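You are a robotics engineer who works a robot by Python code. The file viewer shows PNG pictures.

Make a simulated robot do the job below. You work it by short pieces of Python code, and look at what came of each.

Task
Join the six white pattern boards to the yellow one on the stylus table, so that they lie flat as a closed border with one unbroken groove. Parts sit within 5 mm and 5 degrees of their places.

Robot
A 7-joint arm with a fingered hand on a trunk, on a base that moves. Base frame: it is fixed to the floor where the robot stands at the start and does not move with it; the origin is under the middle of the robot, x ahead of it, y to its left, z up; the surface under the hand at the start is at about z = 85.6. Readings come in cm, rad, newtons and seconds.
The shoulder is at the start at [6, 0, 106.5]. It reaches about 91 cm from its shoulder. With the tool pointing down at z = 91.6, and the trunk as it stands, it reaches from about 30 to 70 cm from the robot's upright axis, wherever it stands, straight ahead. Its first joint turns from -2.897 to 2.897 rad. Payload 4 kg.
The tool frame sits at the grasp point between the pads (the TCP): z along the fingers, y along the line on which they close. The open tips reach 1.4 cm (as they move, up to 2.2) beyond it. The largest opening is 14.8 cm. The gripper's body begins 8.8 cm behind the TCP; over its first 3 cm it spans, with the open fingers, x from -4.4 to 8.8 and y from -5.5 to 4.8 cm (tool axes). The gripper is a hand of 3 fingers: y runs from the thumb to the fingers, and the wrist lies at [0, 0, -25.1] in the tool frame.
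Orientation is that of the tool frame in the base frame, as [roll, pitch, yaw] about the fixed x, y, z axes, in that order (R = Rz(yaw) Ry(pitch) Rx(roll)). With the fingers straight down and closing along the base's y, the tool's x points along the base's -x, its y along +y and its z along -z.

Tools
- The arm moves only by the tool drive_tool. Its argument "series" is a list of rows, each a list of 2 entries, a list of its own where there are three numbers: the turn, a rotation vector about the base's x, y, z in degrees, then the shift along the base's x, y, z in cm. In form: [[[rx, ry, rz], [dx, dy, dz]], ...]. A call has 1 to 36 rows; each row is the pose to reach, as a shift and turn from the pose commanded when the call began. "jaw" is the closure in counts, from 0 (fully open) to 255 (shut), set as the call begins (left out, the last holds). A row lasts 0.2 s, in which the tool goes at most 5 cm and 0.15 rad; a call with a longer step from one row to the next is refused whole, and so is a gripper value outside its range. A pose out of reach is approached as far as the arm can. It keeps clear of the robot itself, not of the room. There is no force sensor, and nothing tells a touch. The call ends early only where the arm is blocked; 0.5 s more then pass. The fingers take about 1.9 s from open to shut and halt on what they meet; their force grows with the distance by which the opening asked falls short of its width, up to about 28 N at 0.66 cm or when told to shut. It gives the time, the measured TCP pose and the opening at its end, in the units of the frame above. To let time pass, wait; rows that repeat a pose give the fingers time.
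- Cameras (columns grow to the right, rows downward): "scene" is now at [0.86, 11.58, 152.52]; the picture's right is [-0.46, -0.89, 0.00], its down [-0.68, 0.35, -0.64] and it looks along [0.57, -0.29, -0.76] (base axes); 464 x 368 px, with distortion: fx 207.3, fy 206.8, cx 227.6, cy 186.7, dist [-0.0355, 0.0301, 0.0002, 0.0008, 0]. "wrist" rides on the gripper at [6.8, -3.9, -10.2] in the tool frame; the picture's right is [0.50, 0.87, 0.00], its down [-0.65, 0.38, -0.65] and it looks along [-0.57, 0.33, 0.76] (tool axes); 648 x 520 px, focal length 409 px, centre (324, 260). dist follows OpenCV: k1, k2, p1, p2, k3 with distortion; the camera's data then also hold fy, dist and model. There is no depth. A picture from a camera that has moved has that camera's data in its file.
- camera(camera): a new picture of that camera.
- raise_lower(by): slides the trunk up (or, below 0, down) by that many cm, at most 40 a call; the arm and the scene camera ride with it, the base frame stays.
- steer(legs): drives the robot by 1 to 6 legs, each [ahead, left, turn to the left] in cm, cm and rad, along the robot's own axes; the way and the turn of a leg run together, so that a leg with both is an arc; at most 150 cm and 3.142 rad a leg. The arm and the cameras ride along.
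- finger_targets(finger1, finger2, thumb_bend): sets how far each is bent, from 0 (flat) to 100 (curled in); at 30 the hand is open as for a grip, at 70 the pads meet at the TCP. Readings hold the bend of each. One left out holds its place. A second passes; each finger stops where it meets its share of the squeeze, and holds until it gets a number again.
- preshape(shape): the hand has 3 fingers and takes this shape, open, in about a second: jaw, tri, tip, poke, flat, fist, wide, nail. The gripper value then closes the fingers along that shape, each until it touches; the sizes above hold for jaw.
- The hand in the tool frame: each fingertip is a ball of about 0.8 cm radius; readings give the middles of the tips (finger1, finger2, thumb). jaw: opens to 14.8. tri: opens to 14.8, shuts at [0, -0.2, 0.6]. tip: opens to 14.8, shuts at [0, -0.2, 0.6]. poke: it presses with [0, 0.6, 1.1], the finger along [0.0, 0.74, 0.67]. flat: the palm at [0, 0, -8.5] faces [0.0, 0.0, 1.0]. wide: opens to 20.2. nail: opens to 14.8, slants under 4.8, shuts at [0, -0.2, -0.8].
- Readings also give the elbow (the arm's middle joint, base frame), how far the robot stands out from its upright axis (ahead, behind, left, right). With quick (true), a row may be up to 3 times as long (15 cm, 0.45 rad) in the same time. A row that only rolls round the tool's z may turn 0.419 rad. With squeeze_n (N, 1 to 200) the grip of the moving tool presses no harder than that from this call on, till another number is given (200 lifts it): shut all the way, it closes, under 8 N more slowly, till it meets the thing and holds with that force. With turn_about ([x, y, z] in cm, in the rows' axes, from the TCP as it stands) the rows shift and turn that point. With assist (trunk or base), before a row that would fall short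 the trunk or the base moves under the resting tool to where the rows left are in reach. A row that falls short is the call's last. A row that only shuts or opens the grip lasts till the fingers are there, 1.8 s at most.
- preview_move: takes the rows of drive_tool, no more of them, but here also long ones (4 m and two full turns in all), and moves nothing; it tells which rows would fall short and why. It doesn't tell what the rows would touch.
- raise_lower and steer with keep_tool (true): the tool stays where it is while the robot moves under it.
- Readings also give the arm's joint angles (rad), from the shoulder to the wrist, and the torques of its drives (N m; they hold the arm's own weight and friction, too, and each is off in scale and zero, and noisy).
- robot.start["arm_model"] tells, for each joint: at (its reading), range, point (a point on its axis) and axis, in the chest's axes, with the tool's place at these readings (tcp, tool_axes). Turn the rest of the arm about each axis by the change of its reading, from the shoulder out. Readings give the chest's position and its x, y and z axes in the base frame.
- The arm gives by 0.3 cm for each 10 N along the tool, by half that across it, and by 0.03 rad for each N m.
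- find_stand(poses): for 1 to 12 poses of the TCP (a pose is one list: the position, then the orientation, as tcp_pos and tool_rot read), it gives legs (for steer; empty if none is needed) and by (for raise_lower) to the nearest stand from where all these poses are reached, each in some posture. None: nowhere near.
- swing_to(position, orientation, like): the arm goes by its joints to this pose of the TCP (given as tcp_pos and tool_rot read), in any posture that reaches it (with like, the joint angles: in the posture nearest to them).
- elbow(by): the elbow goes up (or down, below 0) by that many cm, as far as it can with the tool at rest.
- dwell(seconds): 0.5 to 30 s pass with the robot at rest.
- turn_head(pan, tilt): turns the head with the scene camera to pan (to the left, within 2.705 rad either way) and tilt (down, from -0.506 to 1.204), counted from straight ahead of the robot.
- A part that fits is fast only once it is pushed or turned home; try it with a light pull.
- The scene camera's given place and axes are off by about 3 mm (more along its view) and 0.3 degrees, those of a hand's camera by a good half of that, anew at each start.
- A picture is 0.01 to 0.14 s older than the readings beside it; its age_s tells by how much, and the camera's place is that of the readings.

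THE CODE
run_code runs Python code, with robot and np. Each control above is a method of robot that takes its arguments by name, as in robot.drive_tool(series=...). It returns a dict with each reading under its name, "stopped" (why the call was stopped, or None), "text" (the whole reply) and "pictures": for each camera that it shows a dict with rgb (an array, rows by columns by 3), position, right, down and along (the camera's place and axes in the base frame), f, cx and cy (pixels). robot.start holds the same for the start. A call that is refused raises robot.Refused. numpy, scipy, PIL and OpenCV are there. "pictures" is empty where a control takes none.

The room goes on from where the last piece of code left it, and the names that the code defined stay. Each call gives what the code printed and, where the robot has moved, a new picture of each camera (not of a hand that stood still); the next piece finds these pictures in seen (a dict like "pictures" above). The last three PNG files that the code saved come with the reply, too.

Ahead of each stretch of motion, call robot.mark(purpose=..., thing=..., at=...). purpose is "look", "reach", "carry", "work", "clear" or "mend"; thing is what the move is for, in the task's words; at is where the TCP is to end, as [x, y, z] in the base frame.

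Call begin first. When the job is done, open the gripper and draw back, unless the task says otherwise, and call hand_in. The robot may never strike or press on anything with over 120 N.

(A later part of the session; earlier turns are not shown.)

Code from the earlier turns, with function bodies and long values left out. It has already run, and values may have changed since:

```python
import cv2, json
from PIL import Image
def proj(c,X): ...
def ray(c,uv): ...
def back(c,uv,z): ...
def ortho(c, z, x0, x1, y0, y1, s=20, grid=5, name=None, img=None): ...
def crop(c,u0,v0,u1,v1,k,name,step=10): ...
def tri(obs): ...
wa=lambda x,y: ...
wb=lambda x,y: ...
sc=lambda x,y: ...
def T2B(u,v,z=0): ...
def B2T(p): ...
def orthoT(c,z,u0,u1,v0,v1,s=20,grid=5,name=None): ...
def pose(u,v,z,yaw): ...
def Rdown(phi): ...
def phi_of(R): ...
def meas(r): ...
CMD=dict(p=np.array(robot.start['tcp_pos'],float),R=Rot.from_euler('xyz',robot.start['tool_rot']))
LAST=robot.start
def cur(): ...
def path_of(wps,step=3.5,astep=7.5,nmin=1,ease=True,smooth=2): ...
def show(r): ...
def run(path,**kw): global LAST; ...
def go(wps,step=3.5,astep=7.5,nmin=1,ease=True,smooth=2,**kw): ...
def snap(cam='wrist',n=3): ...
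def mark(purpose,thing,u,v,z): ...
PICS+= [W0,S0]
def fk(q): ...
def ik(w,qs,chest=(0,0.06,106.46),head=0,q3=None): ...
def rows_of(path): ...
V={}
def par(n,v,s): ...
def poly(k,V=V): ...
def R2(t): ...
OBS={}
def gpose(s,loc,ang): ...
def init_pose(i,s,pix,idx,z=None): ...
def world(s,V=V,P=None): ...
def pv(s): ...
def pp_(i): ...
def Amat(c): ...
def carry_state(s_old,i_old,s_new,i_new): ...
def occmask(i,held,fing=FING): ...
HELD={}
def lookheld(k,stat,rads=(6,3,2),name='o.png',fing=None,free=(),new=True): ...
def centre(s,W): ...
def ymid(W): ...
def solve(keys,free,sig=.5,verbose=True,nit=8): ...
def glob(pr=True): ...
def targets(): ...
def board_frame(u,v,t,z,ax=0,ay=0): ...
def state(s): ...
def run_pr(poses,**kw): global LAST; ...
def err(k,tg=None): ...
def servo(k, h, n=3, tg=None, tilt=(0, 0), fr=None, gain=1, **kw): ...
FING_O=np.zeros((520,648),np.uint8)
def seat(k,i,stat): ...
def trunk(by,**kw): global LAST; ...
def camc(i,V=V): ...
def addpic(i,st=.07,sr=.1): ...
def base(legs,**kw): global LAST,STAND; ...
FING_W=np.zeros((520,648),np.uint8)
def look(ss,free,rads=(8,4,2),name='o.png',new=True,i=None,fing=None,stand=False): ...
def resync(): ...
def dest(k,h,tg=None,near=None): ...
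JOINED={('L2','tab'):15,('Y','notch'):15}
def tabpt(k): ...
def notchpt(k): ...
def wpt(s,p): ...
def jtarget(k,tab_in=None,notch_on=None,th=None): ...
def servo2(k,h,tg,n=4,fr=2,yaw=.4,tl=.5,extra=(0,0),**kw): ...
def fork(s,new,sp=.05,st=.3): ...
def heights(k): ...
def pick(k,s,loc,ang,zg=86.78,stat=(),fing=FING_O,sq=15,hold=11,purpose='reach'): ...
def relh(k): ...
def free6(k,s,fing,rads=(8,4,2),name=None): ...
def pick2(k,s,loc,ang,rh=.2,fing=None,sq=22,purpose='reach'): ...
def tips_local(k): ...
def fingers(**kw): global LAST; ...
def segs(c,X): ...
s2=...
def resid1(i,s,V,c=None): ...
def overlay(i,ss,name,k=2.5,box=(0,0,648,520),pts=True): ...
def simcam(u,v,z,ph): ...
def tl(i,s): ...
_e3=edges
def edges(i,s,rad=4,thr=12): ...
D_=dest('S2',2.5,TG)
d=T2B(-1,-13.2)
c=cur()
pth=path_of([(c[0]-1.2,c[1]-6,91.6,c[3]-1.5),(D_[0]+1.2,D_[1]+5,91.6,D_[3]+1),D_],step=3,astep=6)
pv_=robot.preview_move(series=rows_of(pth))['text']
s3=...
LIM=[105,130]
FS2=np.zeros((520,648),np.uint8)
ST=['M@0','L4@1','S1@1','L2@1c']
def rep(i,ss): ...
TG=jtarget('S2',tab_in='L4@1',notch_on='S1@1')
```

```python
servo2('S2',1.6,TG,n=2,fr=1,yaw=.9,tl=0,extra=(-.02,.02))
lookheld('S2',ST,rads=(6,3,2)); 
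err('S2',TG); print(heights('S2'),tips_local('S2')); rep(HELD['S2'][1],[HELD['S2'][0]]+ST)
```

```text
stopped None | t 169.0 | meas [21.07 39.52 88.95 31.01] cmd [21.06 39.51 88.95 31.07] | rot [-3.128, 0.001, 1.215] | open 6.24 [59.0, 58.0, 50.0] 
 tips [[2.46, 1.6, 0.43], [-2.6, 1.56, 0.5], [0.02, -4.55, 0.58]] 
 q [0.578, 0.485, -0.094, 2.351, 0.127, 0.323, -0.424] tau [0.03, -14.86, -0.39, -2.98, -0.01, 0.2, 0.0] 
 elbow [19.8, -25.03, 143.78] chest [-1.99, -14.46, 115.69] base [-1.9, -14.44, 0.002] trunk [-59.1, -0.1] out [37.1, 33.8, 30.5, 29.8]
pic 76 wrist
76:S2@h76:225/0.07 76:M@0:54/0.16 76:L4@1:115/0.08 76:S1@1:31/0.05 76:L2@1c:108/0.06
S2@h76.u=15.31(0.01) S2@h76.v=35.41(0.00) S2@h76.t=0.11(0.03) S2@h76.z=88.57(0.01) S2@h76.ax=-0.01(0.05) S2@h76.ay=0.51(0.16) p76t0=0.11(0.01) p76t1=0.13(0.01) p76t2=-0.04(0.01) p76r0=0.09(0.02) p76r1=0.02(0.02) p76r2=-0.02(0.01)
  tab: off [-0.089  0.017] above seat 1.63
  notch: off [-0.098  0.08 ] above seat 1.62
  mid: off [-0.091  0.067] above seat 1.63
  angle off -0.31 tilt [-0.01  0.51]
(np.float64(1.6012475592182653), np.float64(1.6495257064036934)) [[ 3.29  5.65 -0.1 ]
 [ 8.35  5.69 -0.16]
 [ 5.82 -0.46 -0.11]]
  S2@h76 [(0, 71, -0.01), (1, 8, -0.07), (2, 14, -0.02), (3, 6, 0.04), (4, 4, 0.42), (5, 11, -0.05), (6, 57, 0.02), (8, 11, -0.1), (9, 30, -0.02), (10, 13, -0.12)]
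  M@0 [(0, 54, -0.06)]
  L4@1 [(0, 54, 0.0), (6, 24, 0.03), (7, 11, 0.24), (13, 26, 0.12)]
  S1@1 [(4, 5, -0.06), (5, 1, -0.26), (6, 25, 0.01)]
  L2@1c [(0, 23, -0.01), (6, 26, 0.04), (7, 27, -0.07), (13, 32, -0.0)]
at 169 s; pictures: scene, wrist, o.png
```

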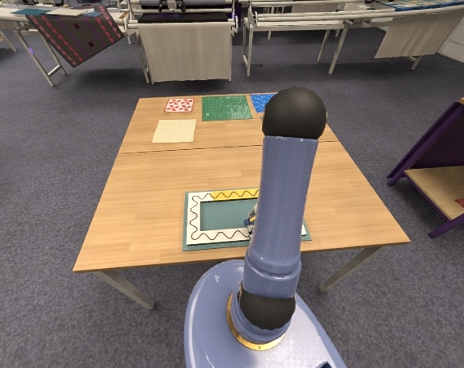

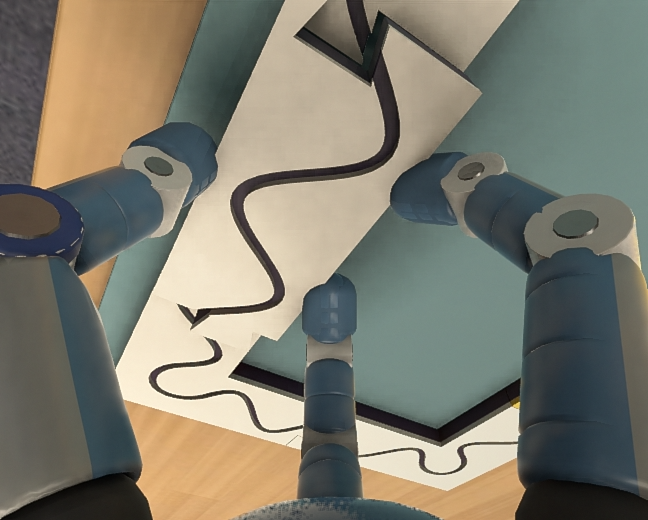

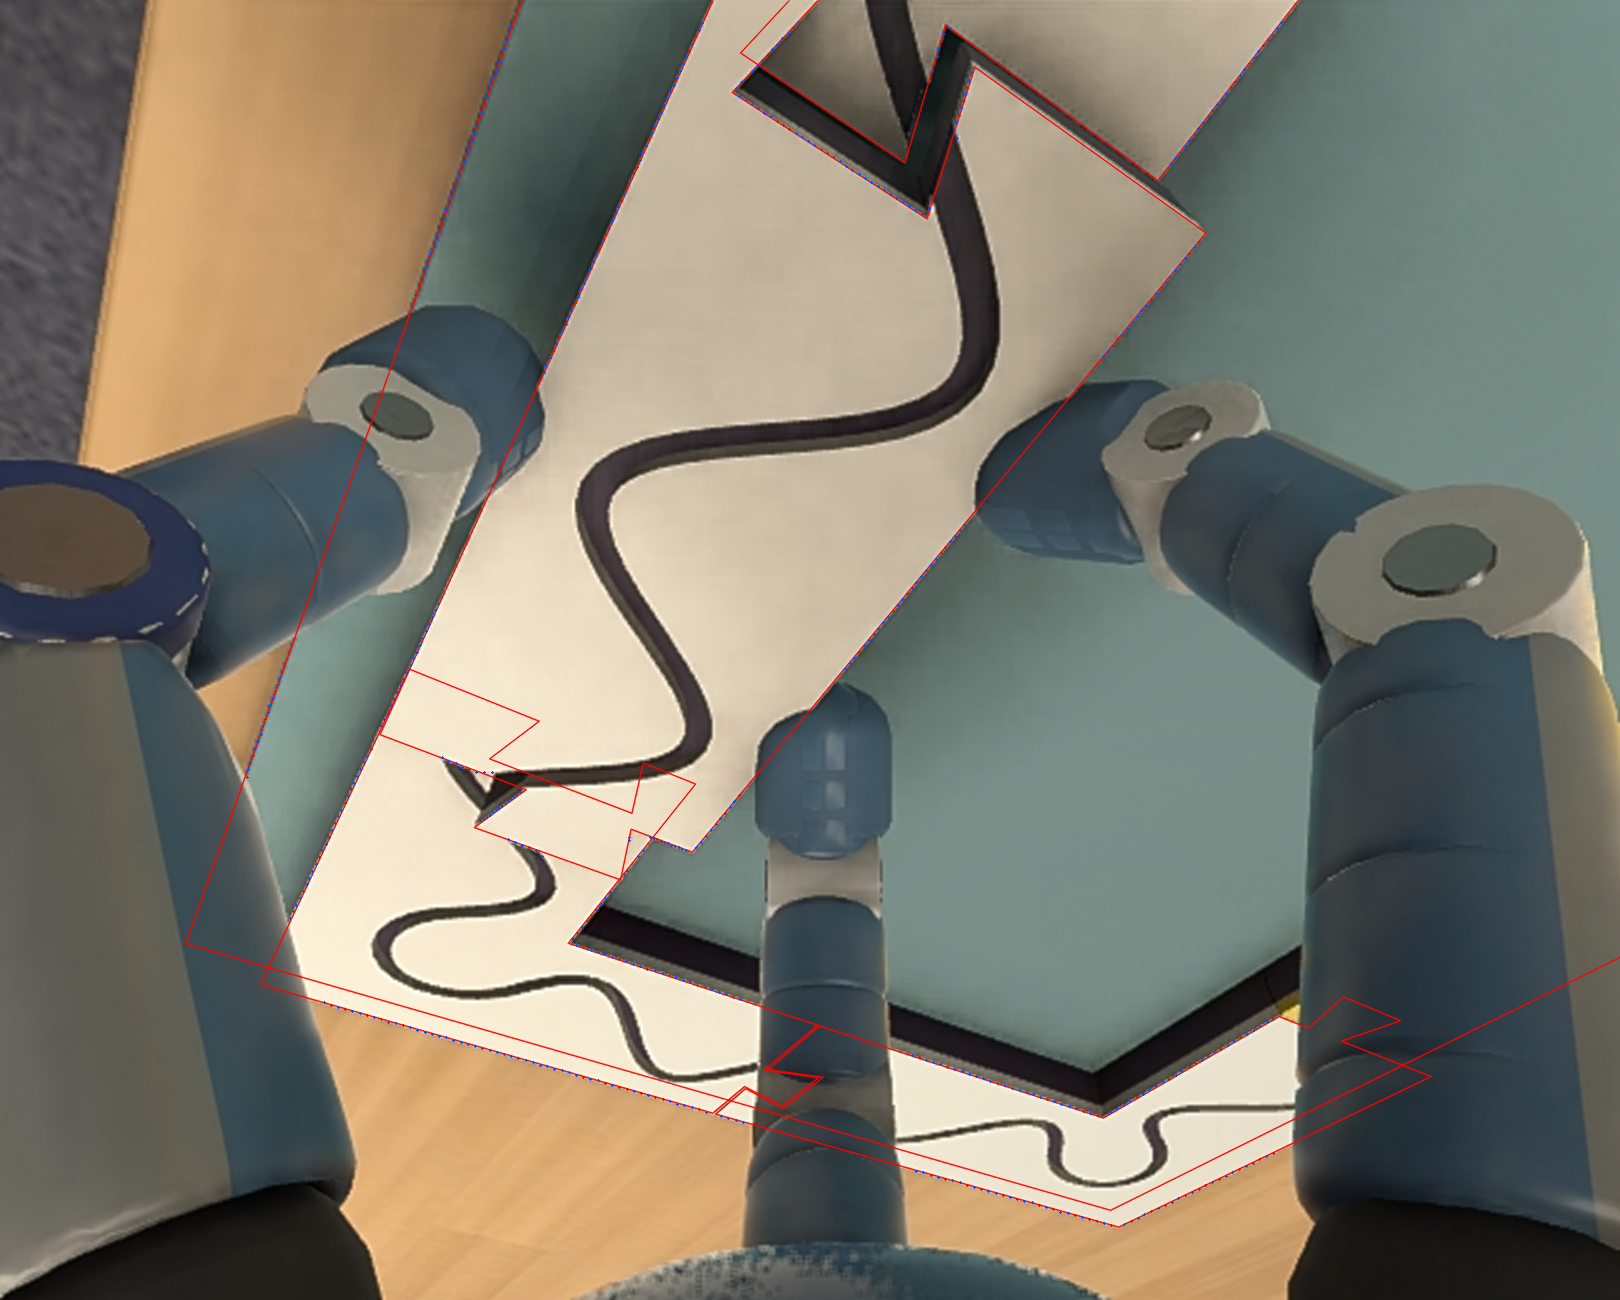

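```python
servo2('S2',1.52,TG,n=2,fr=1,yaw=.6,tl=0)
lookheld('S2',ST,rads=(6,3,2),name=None); 
err('S2',TG); print(heights('S2'),tips_local('S2'))
s,i=HELD['S2']; overlay(i,[s]+ST,'o.png',k=6,box=(270,0,520,120))
```

```text
stopped None | t 169.8 | meas [21.09 39.43 88.68 31.13] cmd [21.15 39.45 88.84 31.26] | rot [-3.128, -0.001, 1.217] | open 6.24 [59.0, 58.0, 50.0] 
 tips [[2.46, 1.6, 0.43], [-2.6, 1.56, 0.5], [0.02, -4.55, 0.58]] 
 q [0.581, 0.487, -0.094, 2.349, 0.127, 0.321, -0.426] tau [0.04, -13.66, -0.22, -3.42, 0.04, 0.06, 0.0] 
 elbow [19.69, -25.33, 143.46] chest [-2.0, -14.45, 115.69] base [-1.9, -14.44, 0.002] trunk [-59.1, -0.1] out [37.1, 33.8, 30.5, 29.8]
pic 77 wrist
77:S2@h77:218/0.06 77:M@0:50/0.15 77:L4@1:116/0.09 77:S1@1:41/0.03 77:L2@1c:106/0.06
S2@h77.u=15.42(0.00) S2@h77.v=35.37(0.00) S2@h77.t=0.12(0.03) S2@h77.z=88.51(0.01) S2@h77.ax=-0.01(0.05) S2@h77.ay=0.52(0.16) p77t0=0.10(0.01) p77t1=-0.00(0.00) p77t2=0.14(0.01) p77r0=0.04(0.02) p77r1=0.06(0.02) p77r2=0.03(0.01)
  tab: off [ 0.02  -0.021] above seat 1.56
  notch: off [0.011 0.041] above seat 1.55
  mid: off [0.019 0.028] above seat 1.56
  angle off -0.3 tilt [-0.01  0.52]
(np.float64(1.535649488668227), np.float64(1.584806093443433)) [[ 3.19  5.59 -0.3 ]
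 [ 8.25  5.64 -0.37]
 [ 5.74 -0.51 -0.31]]
at 170 s; pictures: scene, wrist, o.png
```

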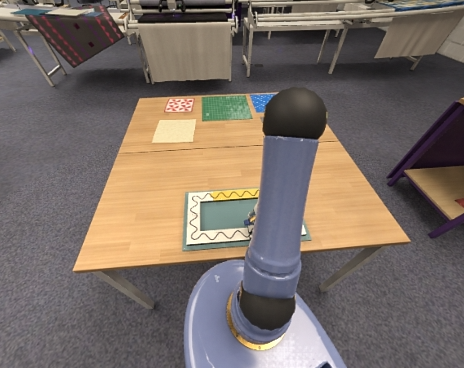

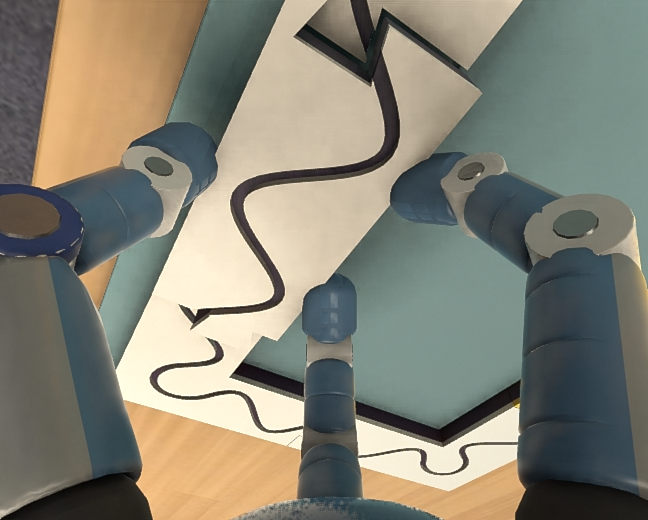

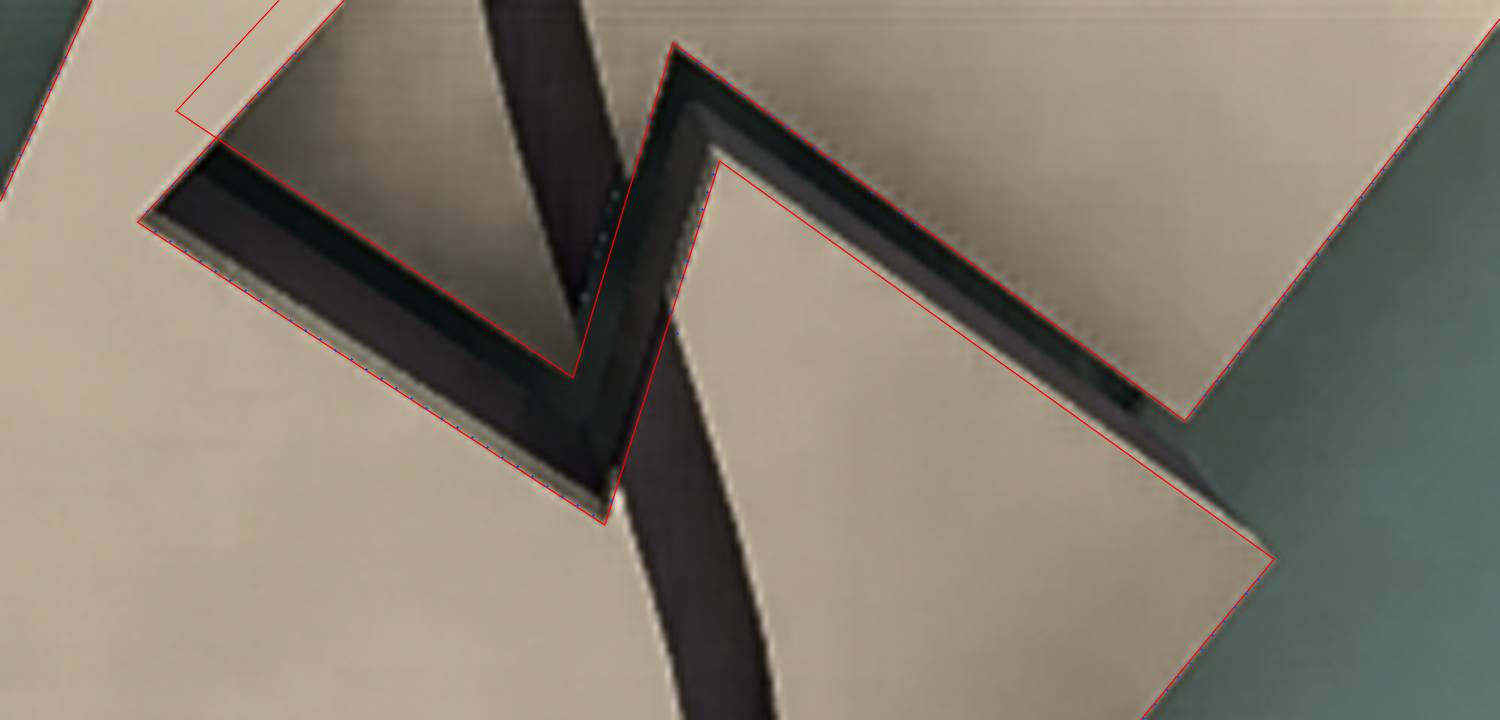

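```python
servo2('S2',.85,TG,n=4,fr=1,yaw=.4,tl=0,extra=(.01,.005))
fork('S1@1','S1@1b',.04,.2); fork('L4@1','L4@1b',.04,.2); ST=['M@0','L4@1b','S1@1b','L2@1c']
lookheld('S2',ST,rads=(6,3,2),free=['S1@1b','L4@1b']); 
err('S2',TG); print(heights('S2'),tips_local('S2'))
```

```text
stopped None | t 170.8 | meas [21.2  39.5  88.18 31.3 ] cmd [21.14 39.44 88.12 31.38] | rot [-3.13, 0.0, 1.22] | open 6.24 [59.0, 58.0, 50.0] 
 tips [[2.46, 1.6, 0.43], [-2.54, 1.59, 0.45], [0.02, -4.55, 0.58]] 
 q [0.588, 0.508, -0.086, 2.351, 0.131, 0.298, -0.435] tau [0.23, -14.52, -0.27, -3.28, 0.03, 0.08, -0.02] 
 elbow [20.12, -25.55, 142.97] chest [-2.0, -14.46, 115.69] base [-1.9, -14.44, 0.002] trunk [-59.1, -0.1] out [37.0, 33.8, 30.5, 29.8]
pic 78 wrist
78:S2@h78:229/0.06 78:M@0:49/0.13 78:L4@1b:131/0.07 78:S1@1b:30/0.04 78:L2@1c:112/0.06
S2@h78.u=15.41(0.02) S2@h78.v=35.30(0.01) S2@h78.t=0.34(0.03) S2@h78.z=87.83(0.02) S2@h78.ax=0.01(0.06) S2@h78.ay=0.57(0.15) p78t0=0.04(0.01) p78t1=0.19(0.02) p78t2=-0.03(0.02) p78r0=-0.02(0.04) p78r1=0.02(0.03) p78r2=-0.02(0.03) S1@1b.u=2.09(0.04) S1@1b.v=35.37(0.03) S1@1b.t=-0.17(0.12) L4@1b.u=38.10(0.02) L4@1b.v=35.31(0.01) L4@1b.t=89.50(0.08)
  tab: off [ 0.    -0.053] above seat 0.9
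  notch: off [-0.002 -0.036] above seat 0.88
  mid: off [-0.    -0.039] above seat 0.89
  angle off -0.08 tilt [0.01 0.57]
(np.float64(0.8605558281050776), np.float64(0.9150748417327748)) [[ 3.33  5.72 -0.13]
 [ 8.33  5.79 -0.15]
 [ 5.87 -0.39 -0.15]]
at 171 s; pictures: scene, wrist, o.png
```

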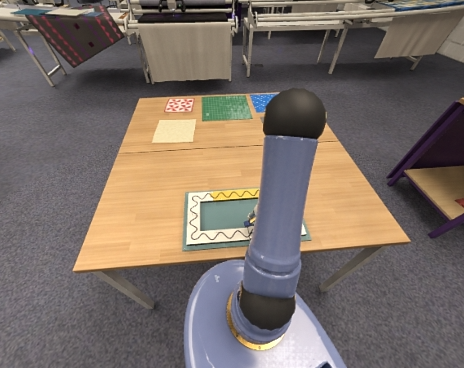

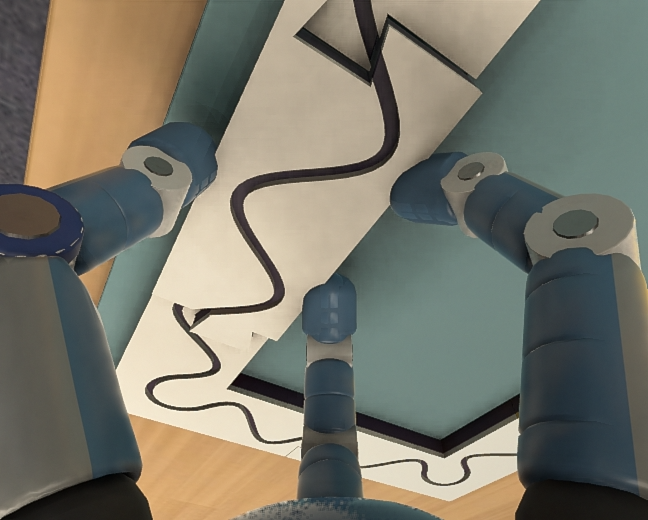

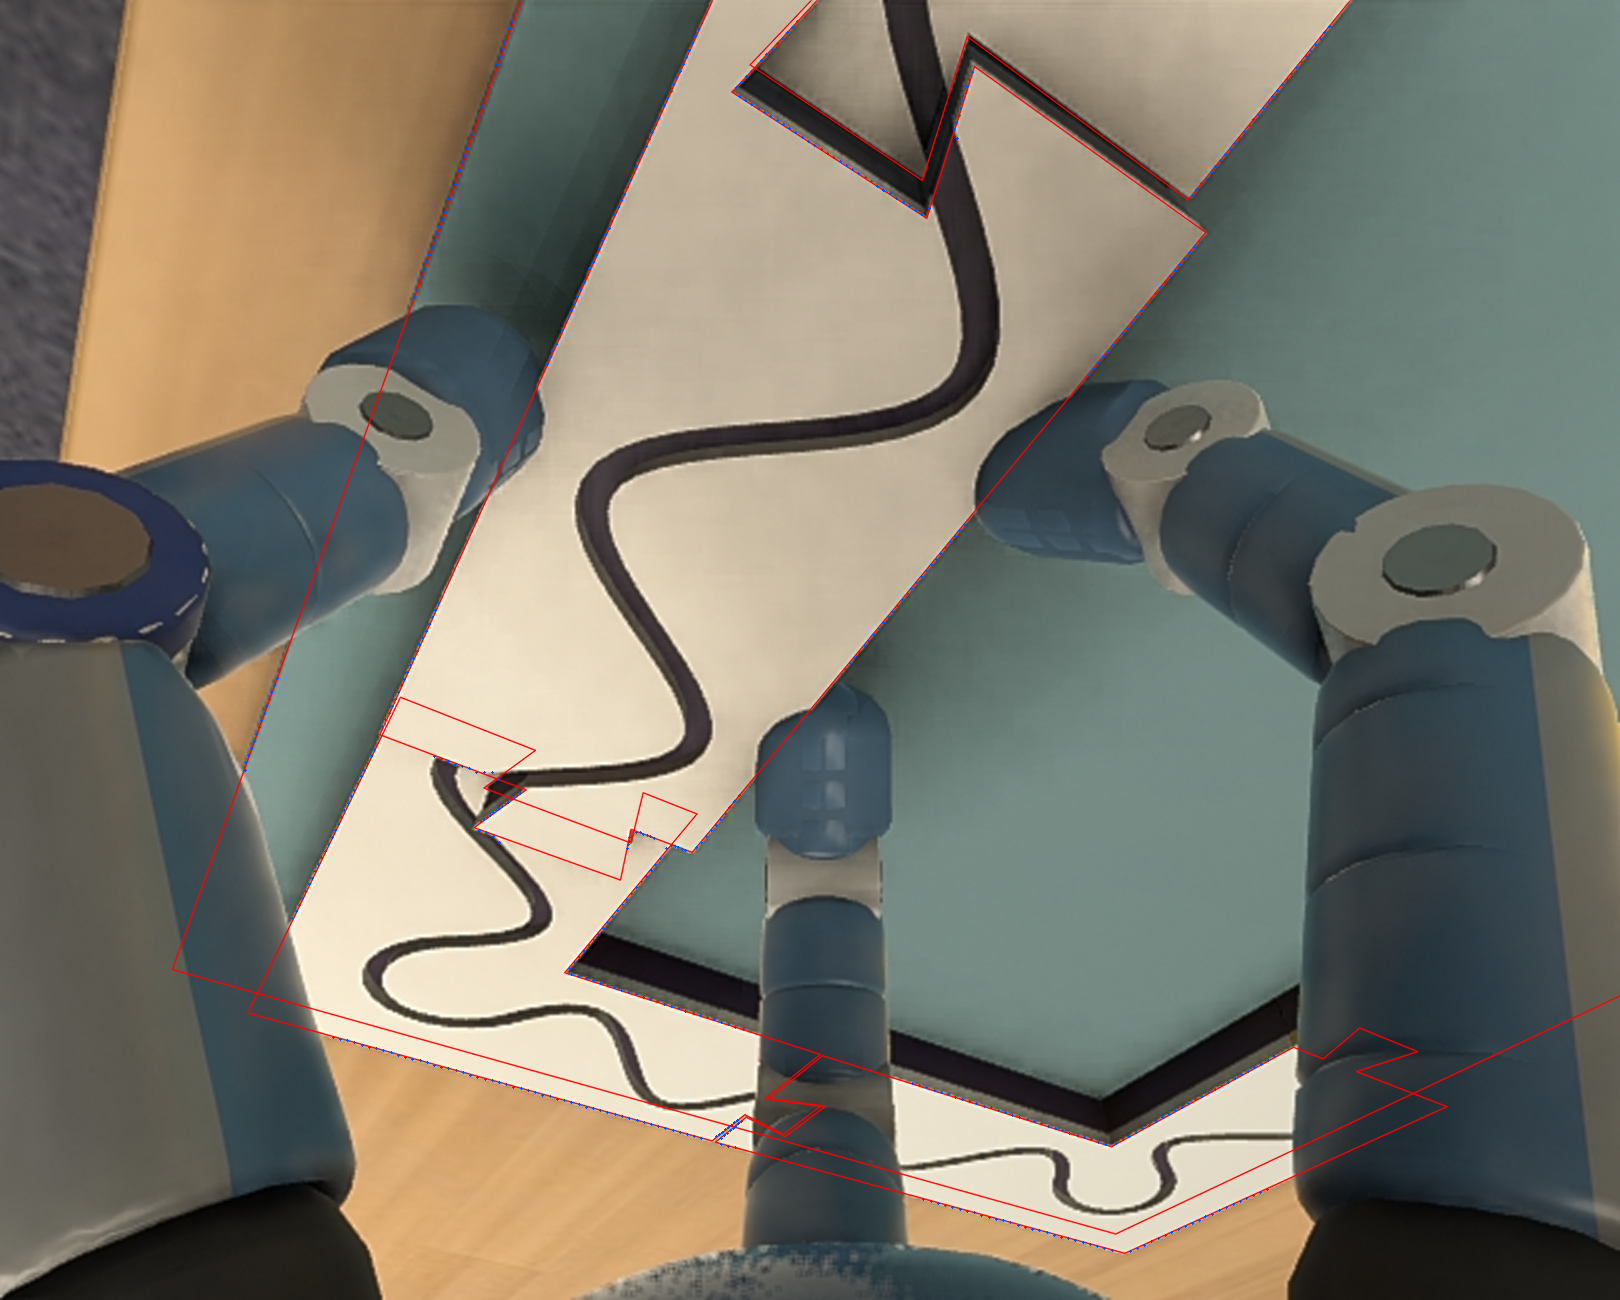

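```python
servo2('S2',.07,TG,n=4,fr=2,yaw=0,tl=.4,extra=(0,-.03))
fork('S1@1b','S1@1c',.04,.2); fork('L4@1b','L4@1c',.04,.2); ST=['M@0','L4@1c','S1@1c','L2@1c']
lookheld('S2',ST,rads=(6,3,2),free=['S1@1c','L4@1c'],name=None); 
err('S2',TG); print(heights('S2'),tips_local('S2'))
s,i=HELD['S2']; overlay(i,[],'o.png')
```

```text
stopped None | t 171.9 | meas [21.22 39.4  87.25 31.3 ] cmd [21.14 39.45 87.3  31.38] | rot [-3.13, 0.0, 1.22] | open 6.24 [59.0, 58.0, 50.0] 
 tips [[2.46, 1.6, 0.43], [-2.54, 1.59, 0.45], [0.02, -4.55, 0.58]] 
 q [0.6, 0.536, -0.077, 2.349, 0.134, 0.272, -0.442] tau [0.51, -13.62, -0.4, -3.06, -0.01, -0.01, -0.04] 
 elbow [20.58, -26.15, 142.67] chest [-2.0, -14.45, 115.7] base [-1.9, -14.44, 0.002] trunk [-59.1, -0.1] out [36.9, 33.8, 30.5, 29.8]
pic 79 wrist
79:S2@h79:216/0.07 79:M@0:34/0.08 79:L4@1c:133/0.08 79:S1@1c:35/0.05 79:L2@1c:76/0.05
S2@h79.u=15.48(0.02) S2@h79.v=35.23(0.01) S2@h79.t=0.33(0.04) S2@h79.z=86.95(0.02) S2@h79.ax=0.01(0.09) S2@h79.ay=1.13(0.21) p79t0=0.07(0.01) p79t1=0.16(0.02) p79t2=0.03(0.02) p79r0=0.06(0.04) p79r1=0.02(0.03) p79r2=-0.10(0.03) S1@1c.u=2.09(0.04) S1@1c.v=35.34(0.03) S1@1c.t=-0.38(0.12) L4@1c.u=38.14(0.02) L4@1c.v=35.31(0.01) L4@1c.t=89.84(0.08)
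  tab: off [ 0.071 -0.117] above seat 0.01
  notch: off [ 0.069 -0.099] above seat -0.02
  mid: off [ 0.071 -0.103] above seat 0.01
  angle off -0.09 tilt [0.01 1.13]
(np.float64(-0.052871467046813336), np.float64(0.05033715271736128)) [[ 3.27  5.68 -0.2 ]
 [ 8.27  5.76 -0.22]
 [ 5.82 -0.43 -0.16]]
at 172 s; pictures: scene, wrist, o.png
```

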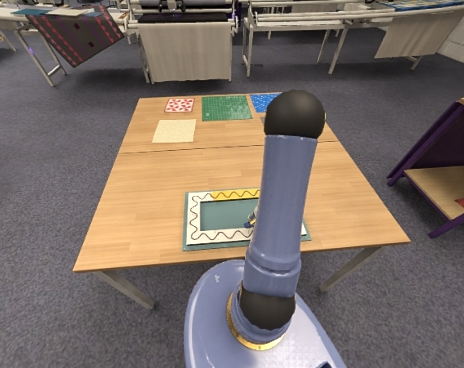

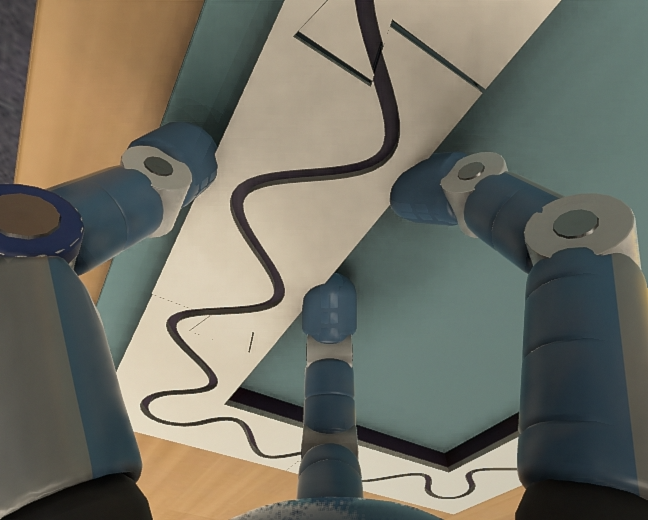

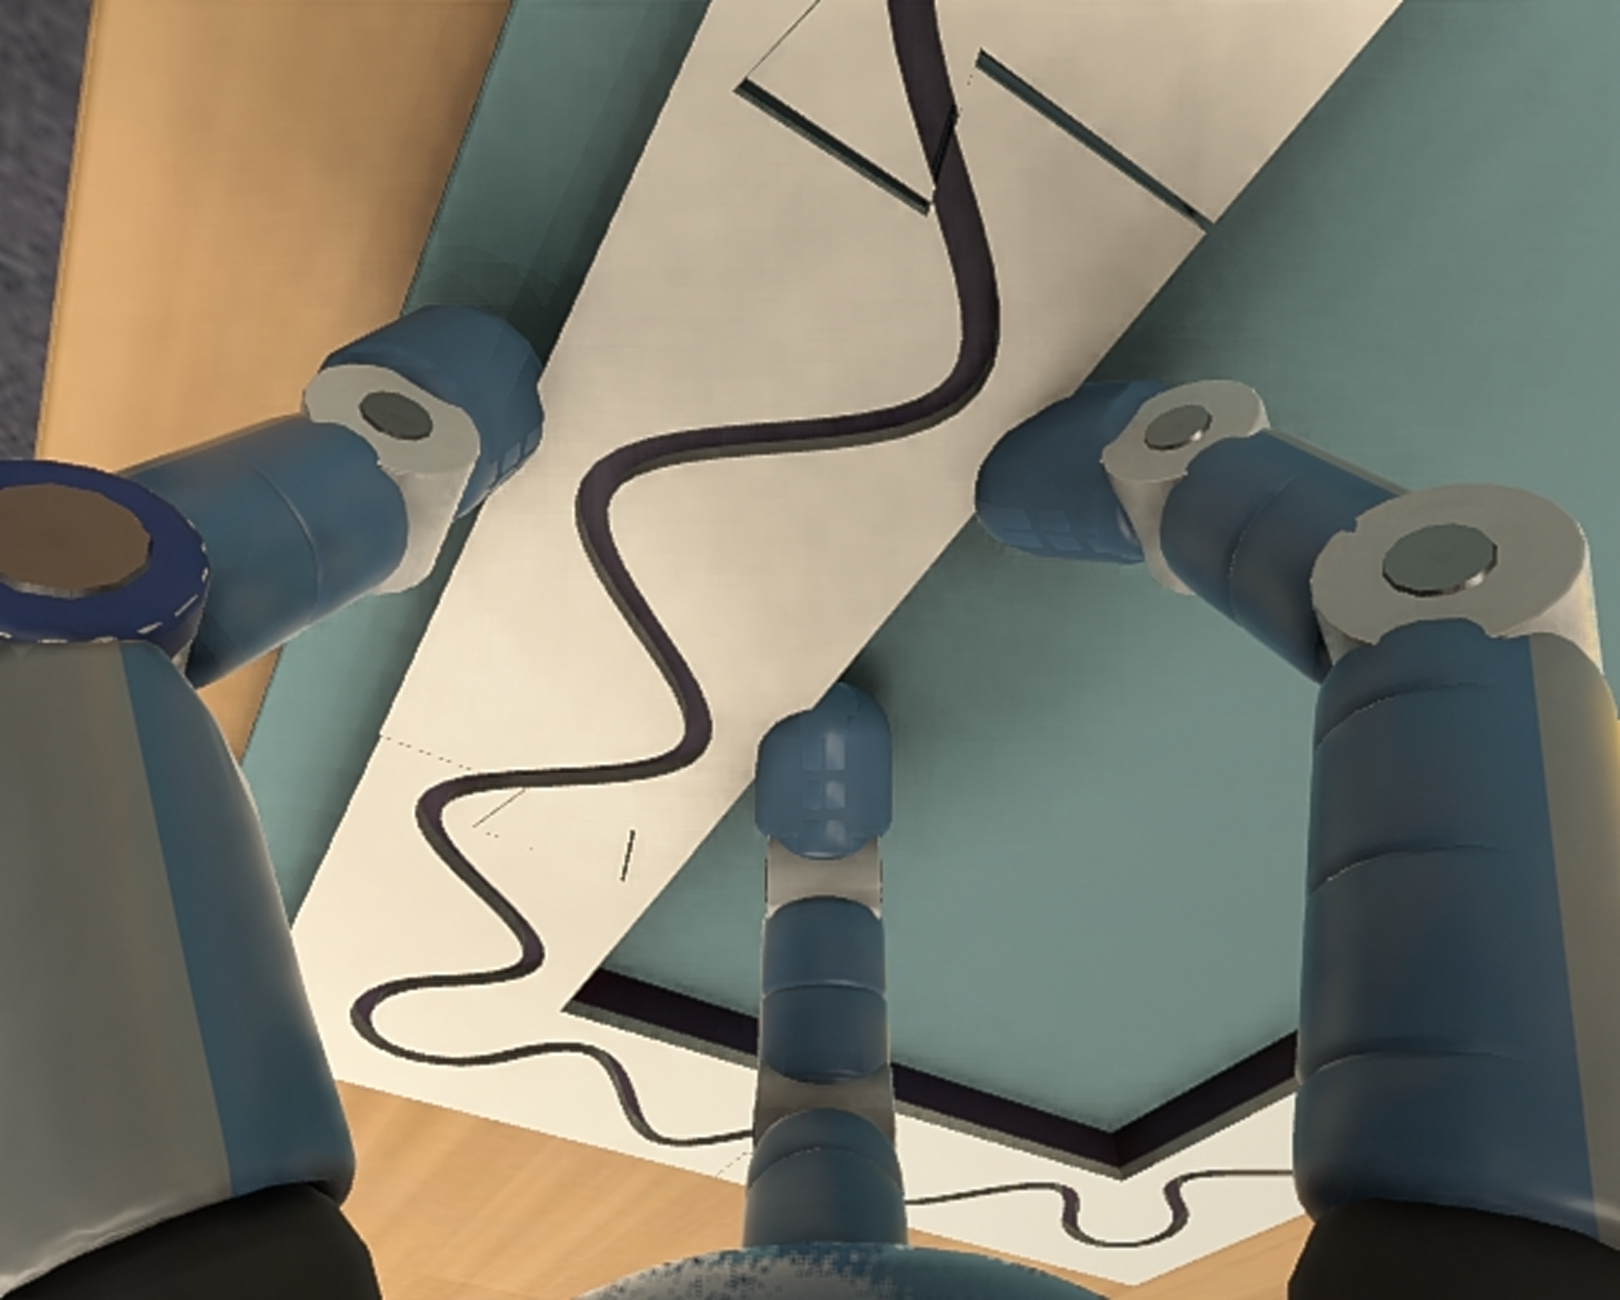

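```python
mark('clear','white straight board',21,41,100)
run_pr([(CMD['p']+[0,0,.08]+T2B(-.03,.02),CMD['R'])],jaw=78)
n_=len(PICS)
for key in [('S2','notch'),('S2','tab'),('S1','tab'),('L4','notch')]: JOINED[key]=n_
fork('S1@1c','S1@1d',.04,.2); fork('L4@1c','L4@1d',.04,.2); ST=['M@0','L4@1d','S1@1d','L2@1c']
lookheld('S2',ST,rads=(6,3,2),fing=FING_O,free=['S1@1d','L4@1d'],name=None); err('S2',targets()['S2']); print(heights('S2'))
s,i=HELD['S2']; overlay(i,[],'o.png')
```

```text
stopped None | t 173.6 | meas [21.21 39.34 87.39 31.3 ] cmd [21.11 39.47 87.38 31.38] | rot [-3.132, -0.002, 1.22] | open 11.1 [41.0, 41.0, 39.0] 
 tips [[5.38, 3.08, 0.47], [-5.32, 3.09, 0.49], [-0.03, -6.02, 0.5]] 
 q [0.599, 0.534, -0.075, 2.347, 0.134, 0.274, -0.44] tau [0.6, -14.16, -0.27, -2.49, 0.05, 0.09, -0.03] 
 elbow [20.51, -26.35, 142.84] chest [-2.01, -14.45, 115.7] base [-1.9, -14.44, 0.002] trunk [-59.1, -0.1] out [38.0, 33.8, 30.5, 29.8]
pic 80 wrist
80:S2@h80:322/0.06 80:M@0:37/0.05 80:L4@1d:133/0.07 80:S1@1d:33/0.04 80:L2@1c:126/0.06
S2@h80.u=15.41(0.01) S2@h80.v=35.24(0.01) S2@h80.t=0.36(0.03) S2@h80.z=86.94(0.01) S2@h80.ax=-0.04(0.05) S2@h80.ay=0.06(0.12) p80t0=0.03(0.01) p80t1=-0.03(0.01) p80t2=-0.05(0.02) p80r0=0.03(0.03) p80r1=0.01(0.03) p80r2=-0.17(0.02) S1@1d.u=2.09(0.04) S1@1d.v=35.35(0.03) S1@1d.t=-0.42(0.12) L4@1d.u=38.16(0.02) L4@1d.v=35.31(0.01) L4@1d.t=90.04(0.07)
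  tab: off [-0.048 -0.01 ] above seat -0.0
  notch: off [-0.031 -0.136] above seat 0.0
  mid: off [-0.046 -0.11 ] above seat 0.0
  angle off 0.62 tilt [-0.04  0.06]
(np.float64(-0.007367873424414029), np.float64(0.006516723662755908))
at 174 s; pictures: scene, wrist, o.png
```

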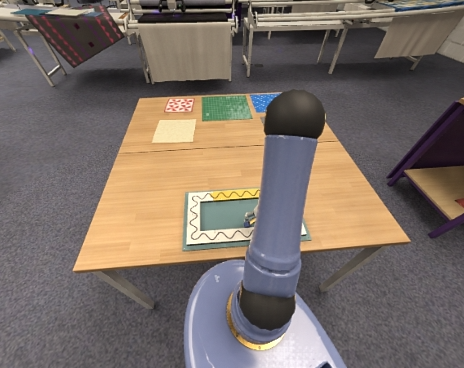

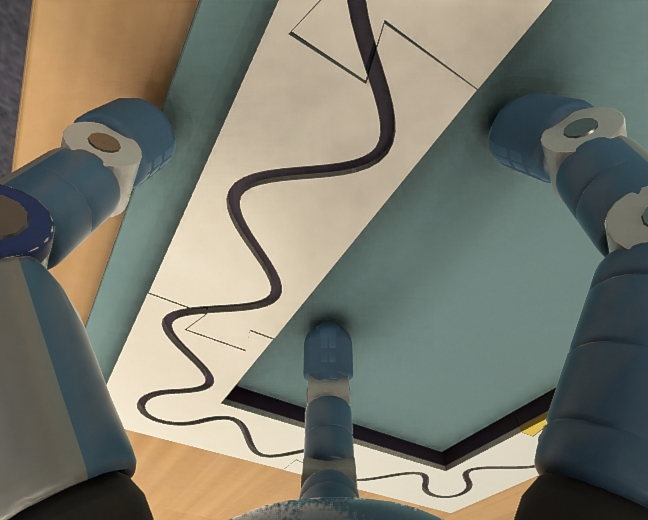

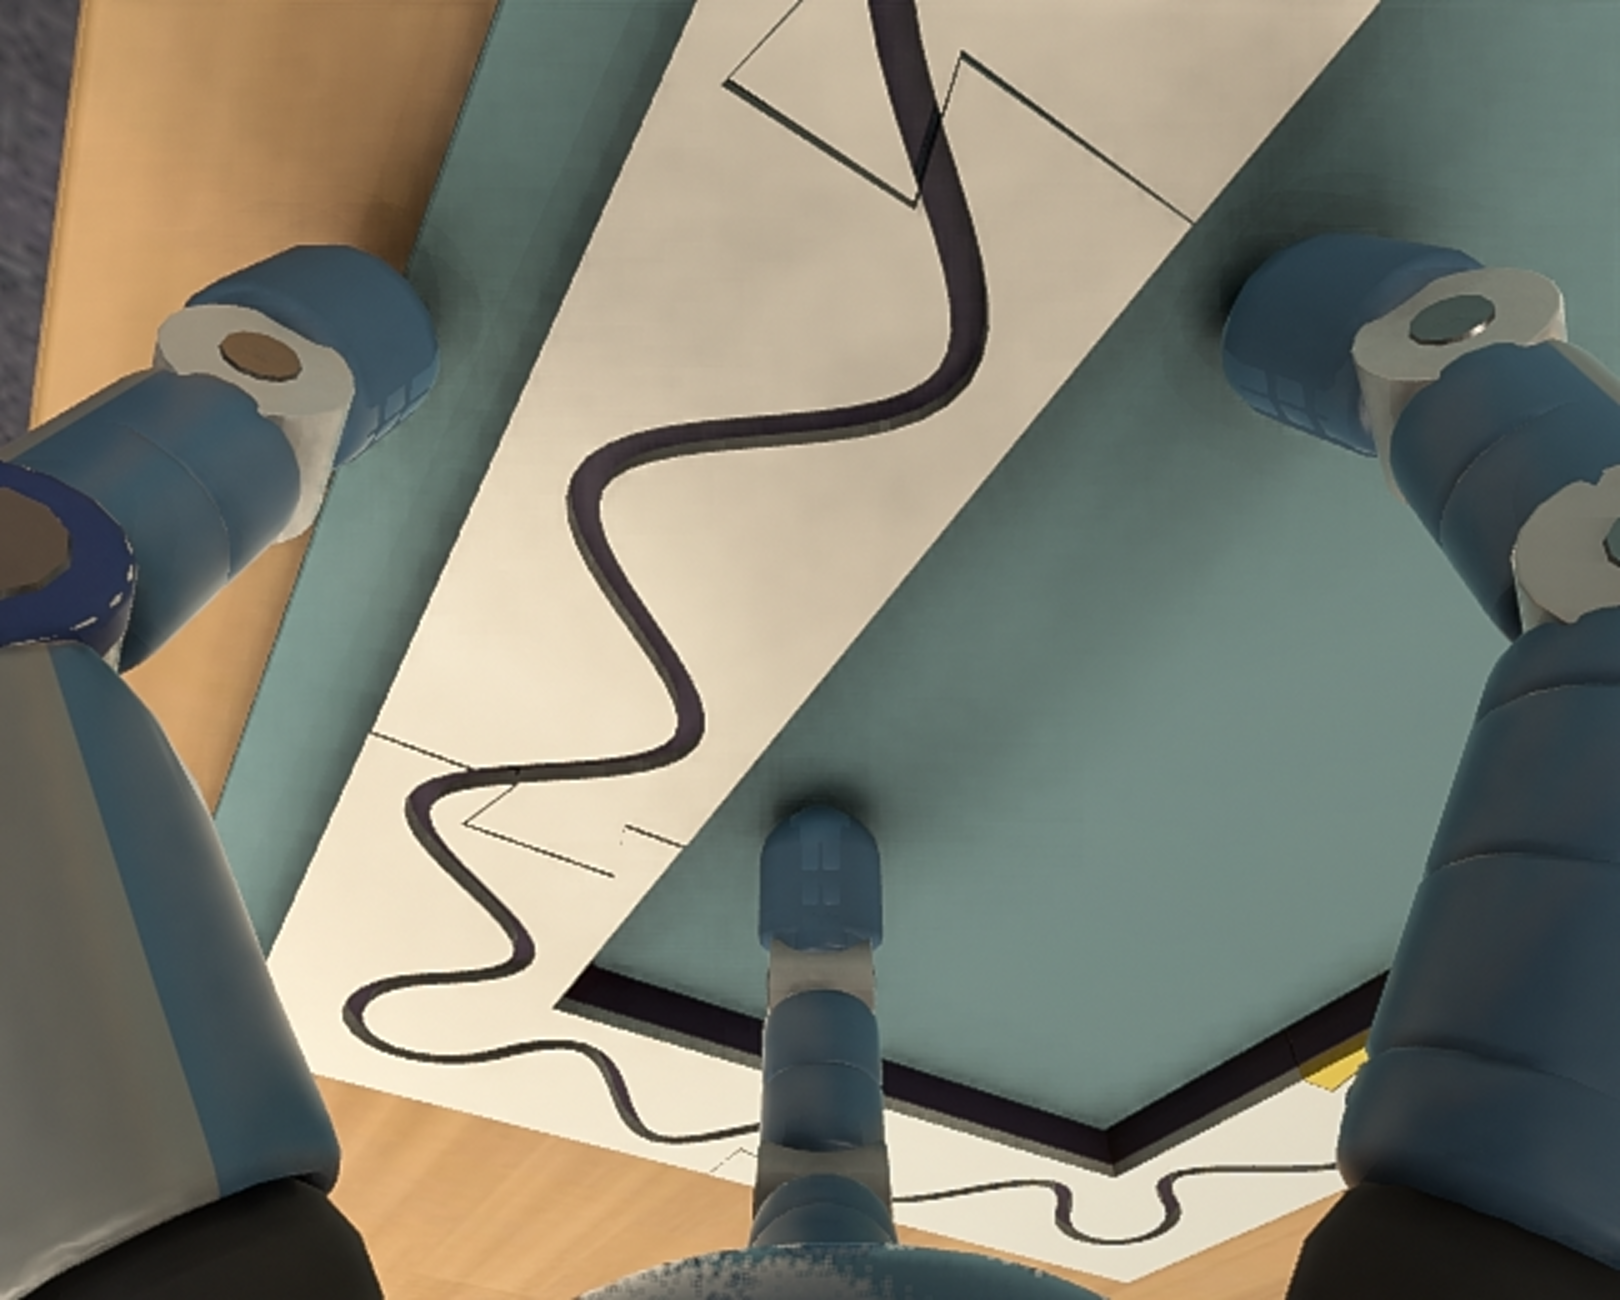

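```python
seat('S2',80,ST)
ALL=['Y@0','L3@1d','L1@1d','S1@1d','S2@1','L4@1d','L2@1c']
ims=[]
for cand in [(21,41,106,31),(12,41,110,31),(14,40,112,60),(5,39,112,40)]:
    c=simcam(*cand); im=np.full((520,648,3),200,np.uint8); im[FING_W>0]=90
    for s in ALL:
        UA,UB,_=segs(c,world(s))
        for A,B in zip(UA,UB):
            if A[0]>-9e3: cv2.line(im,tuple(A.astype(int).tolist()),tuple(B.astype(int).tolist()),(255,0,0),1)
    ims.append(im)
    c0=cur(); print(cand,robot.preview_move(series=rows_of(path_of([(c0[0],c0[1],91,c0[3]),cand])))['text'][:120])
Image.fromarray(np.vstack([np.hstack(ims[:2]),np.hstack(ims[2:])])).save('o.png')
```

```text
(21, 41, 106, 31) every row is in reach
fingertips at the last pose, as now bent (base frame): [[35.2, -30.7, 105.4], [31.5, -40.5, 105.5]
(12, 41, 110, 31) every row is in reach
fingertips at the last pose, as now bent (base frame): [[38.5, -22.3, 109.4], [34.8, -32.1, 109.5]
(14, 40, 112, 60) every row is in reach
fingertips at the last pose, as now bent (base frame): [[34.4, -22.0, 111.4], [35.8, -32.4, 111.5]
(5, 39, 112, 40) every row is in reach
fingertips at the last pose, as now bent (base frame): [[38.5, -14.3, 111.4], [36.4, -24.6, 111.5]
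at 174 s; pictures: scene, wrist, o.png
```

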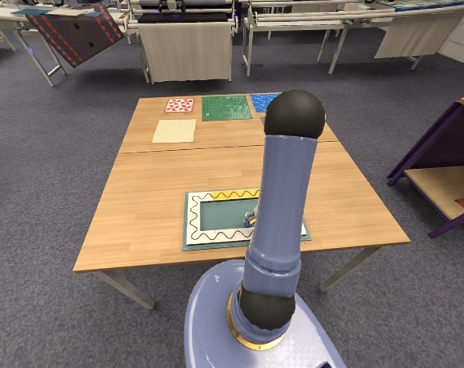

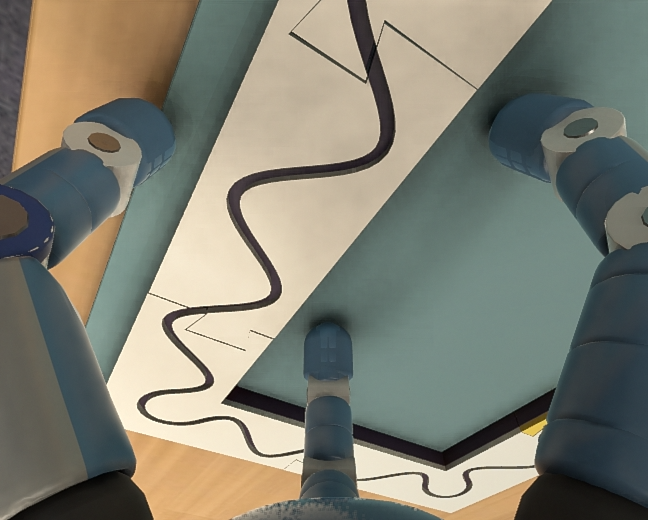

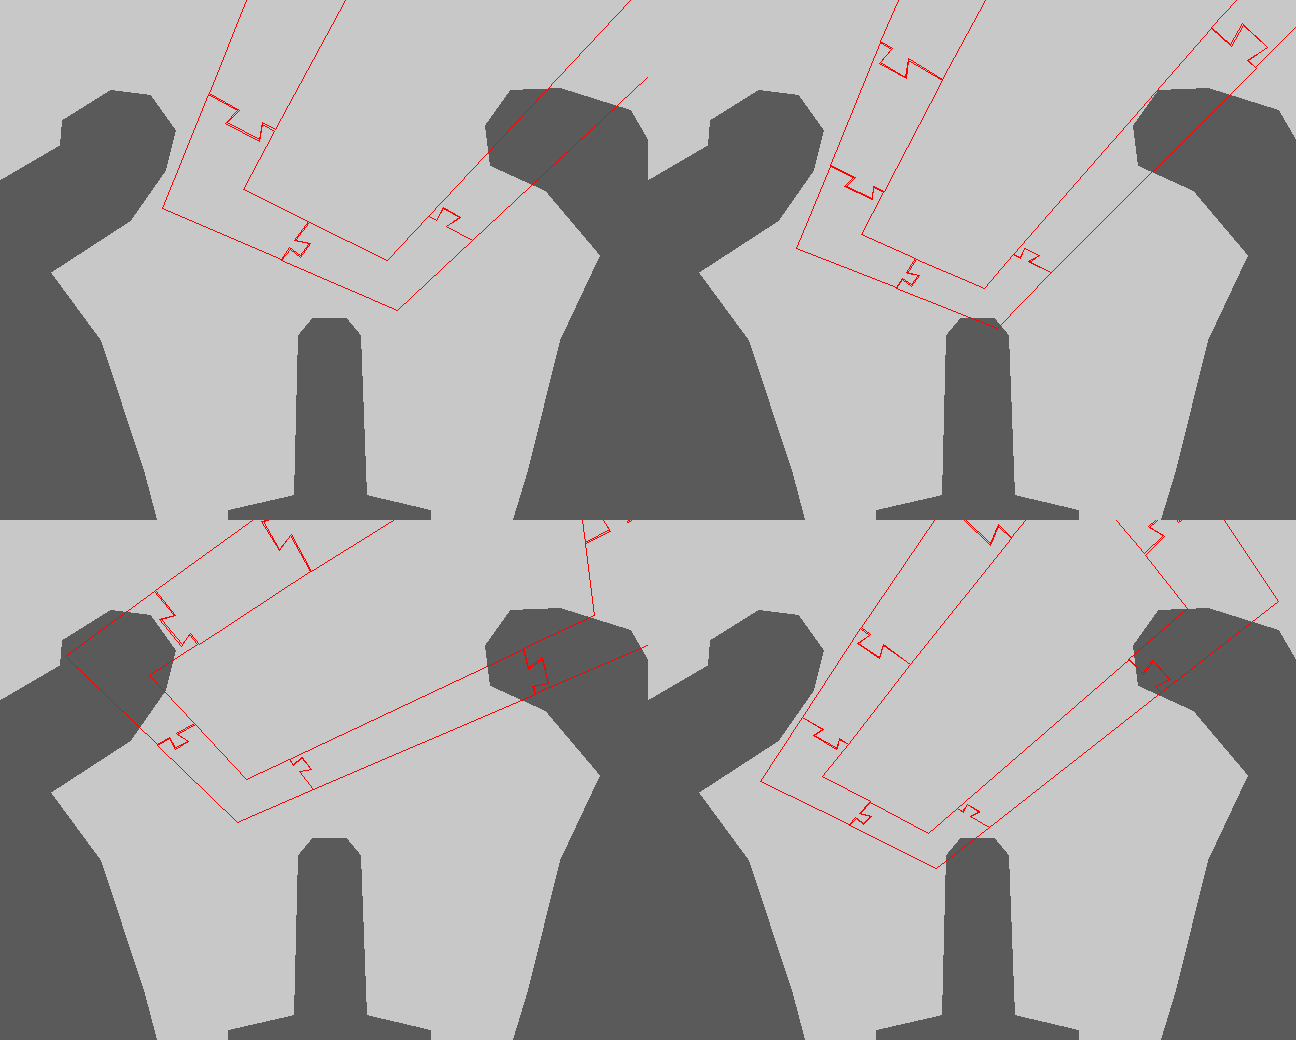

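```python
c0=cur(); E=(7,41,112,32); pth=path_of([(c0[0],c0[1],93,c0[3]),E],step=3.5)
pv_=robot.preview_move(series=rows_of(pth))['text']; print(len(pth),pv_[:100])
mark('clear','white straight board',*E[:3])
r=run(pth,jaw=0)
i=look(ALL+['M@0'],[],rads=(6,3,2),fing=FING_W,name=None); overlay(i,[],'o.png')
```

```text
11 every row is in reach
fingertips at the last pose, as now bent (base frame): [[40.3, -17.5, 111.4], 
stopped None | t 176.5 | meas [  6.97  40.71 111.71  31.82] cmd [  7.  41. 112.  32.] | rot [3.138, -0.008, 1.229] | open 14.78 [30.0, 29.0, 30.0] 
 tips [[7.2, 4.14, 0.61], [-7.19, 4.09, 0.5], [-0.04, -8.17, 0.6]] 
 q [0.225, -0.047, -0.002, 2.126, 0.007, 1.058, 0.117] tau [0.42, -7.73, -0.19, -7.17, 0.11, 0.05, -0.03] 
 elbow [5.82, -14.96, 149.5] chest [-2.0, -14.46, 115.69] base [-1.9, -14.44, 0.002] trunk [-59.1, -0.1] out [44.9, 33.8, 30.5, 29.8]
pic 81 wrist
81:Y@0:138/0.09 81:L3@1d:44/0.37 81:S1@1d:77/0.08 81:S2@1:68/0.09 81:L4@1d:85/0.14 81:L2@1c:80/0.10 81:M@0:166/0.15
p81t0=0.10 p81t1=0.12 p81t2=0.07 p81r0=-0.08 p81r1=0.06 p81r2=-0.06
at 177 s; pictures: scene, wrist, o.png
```

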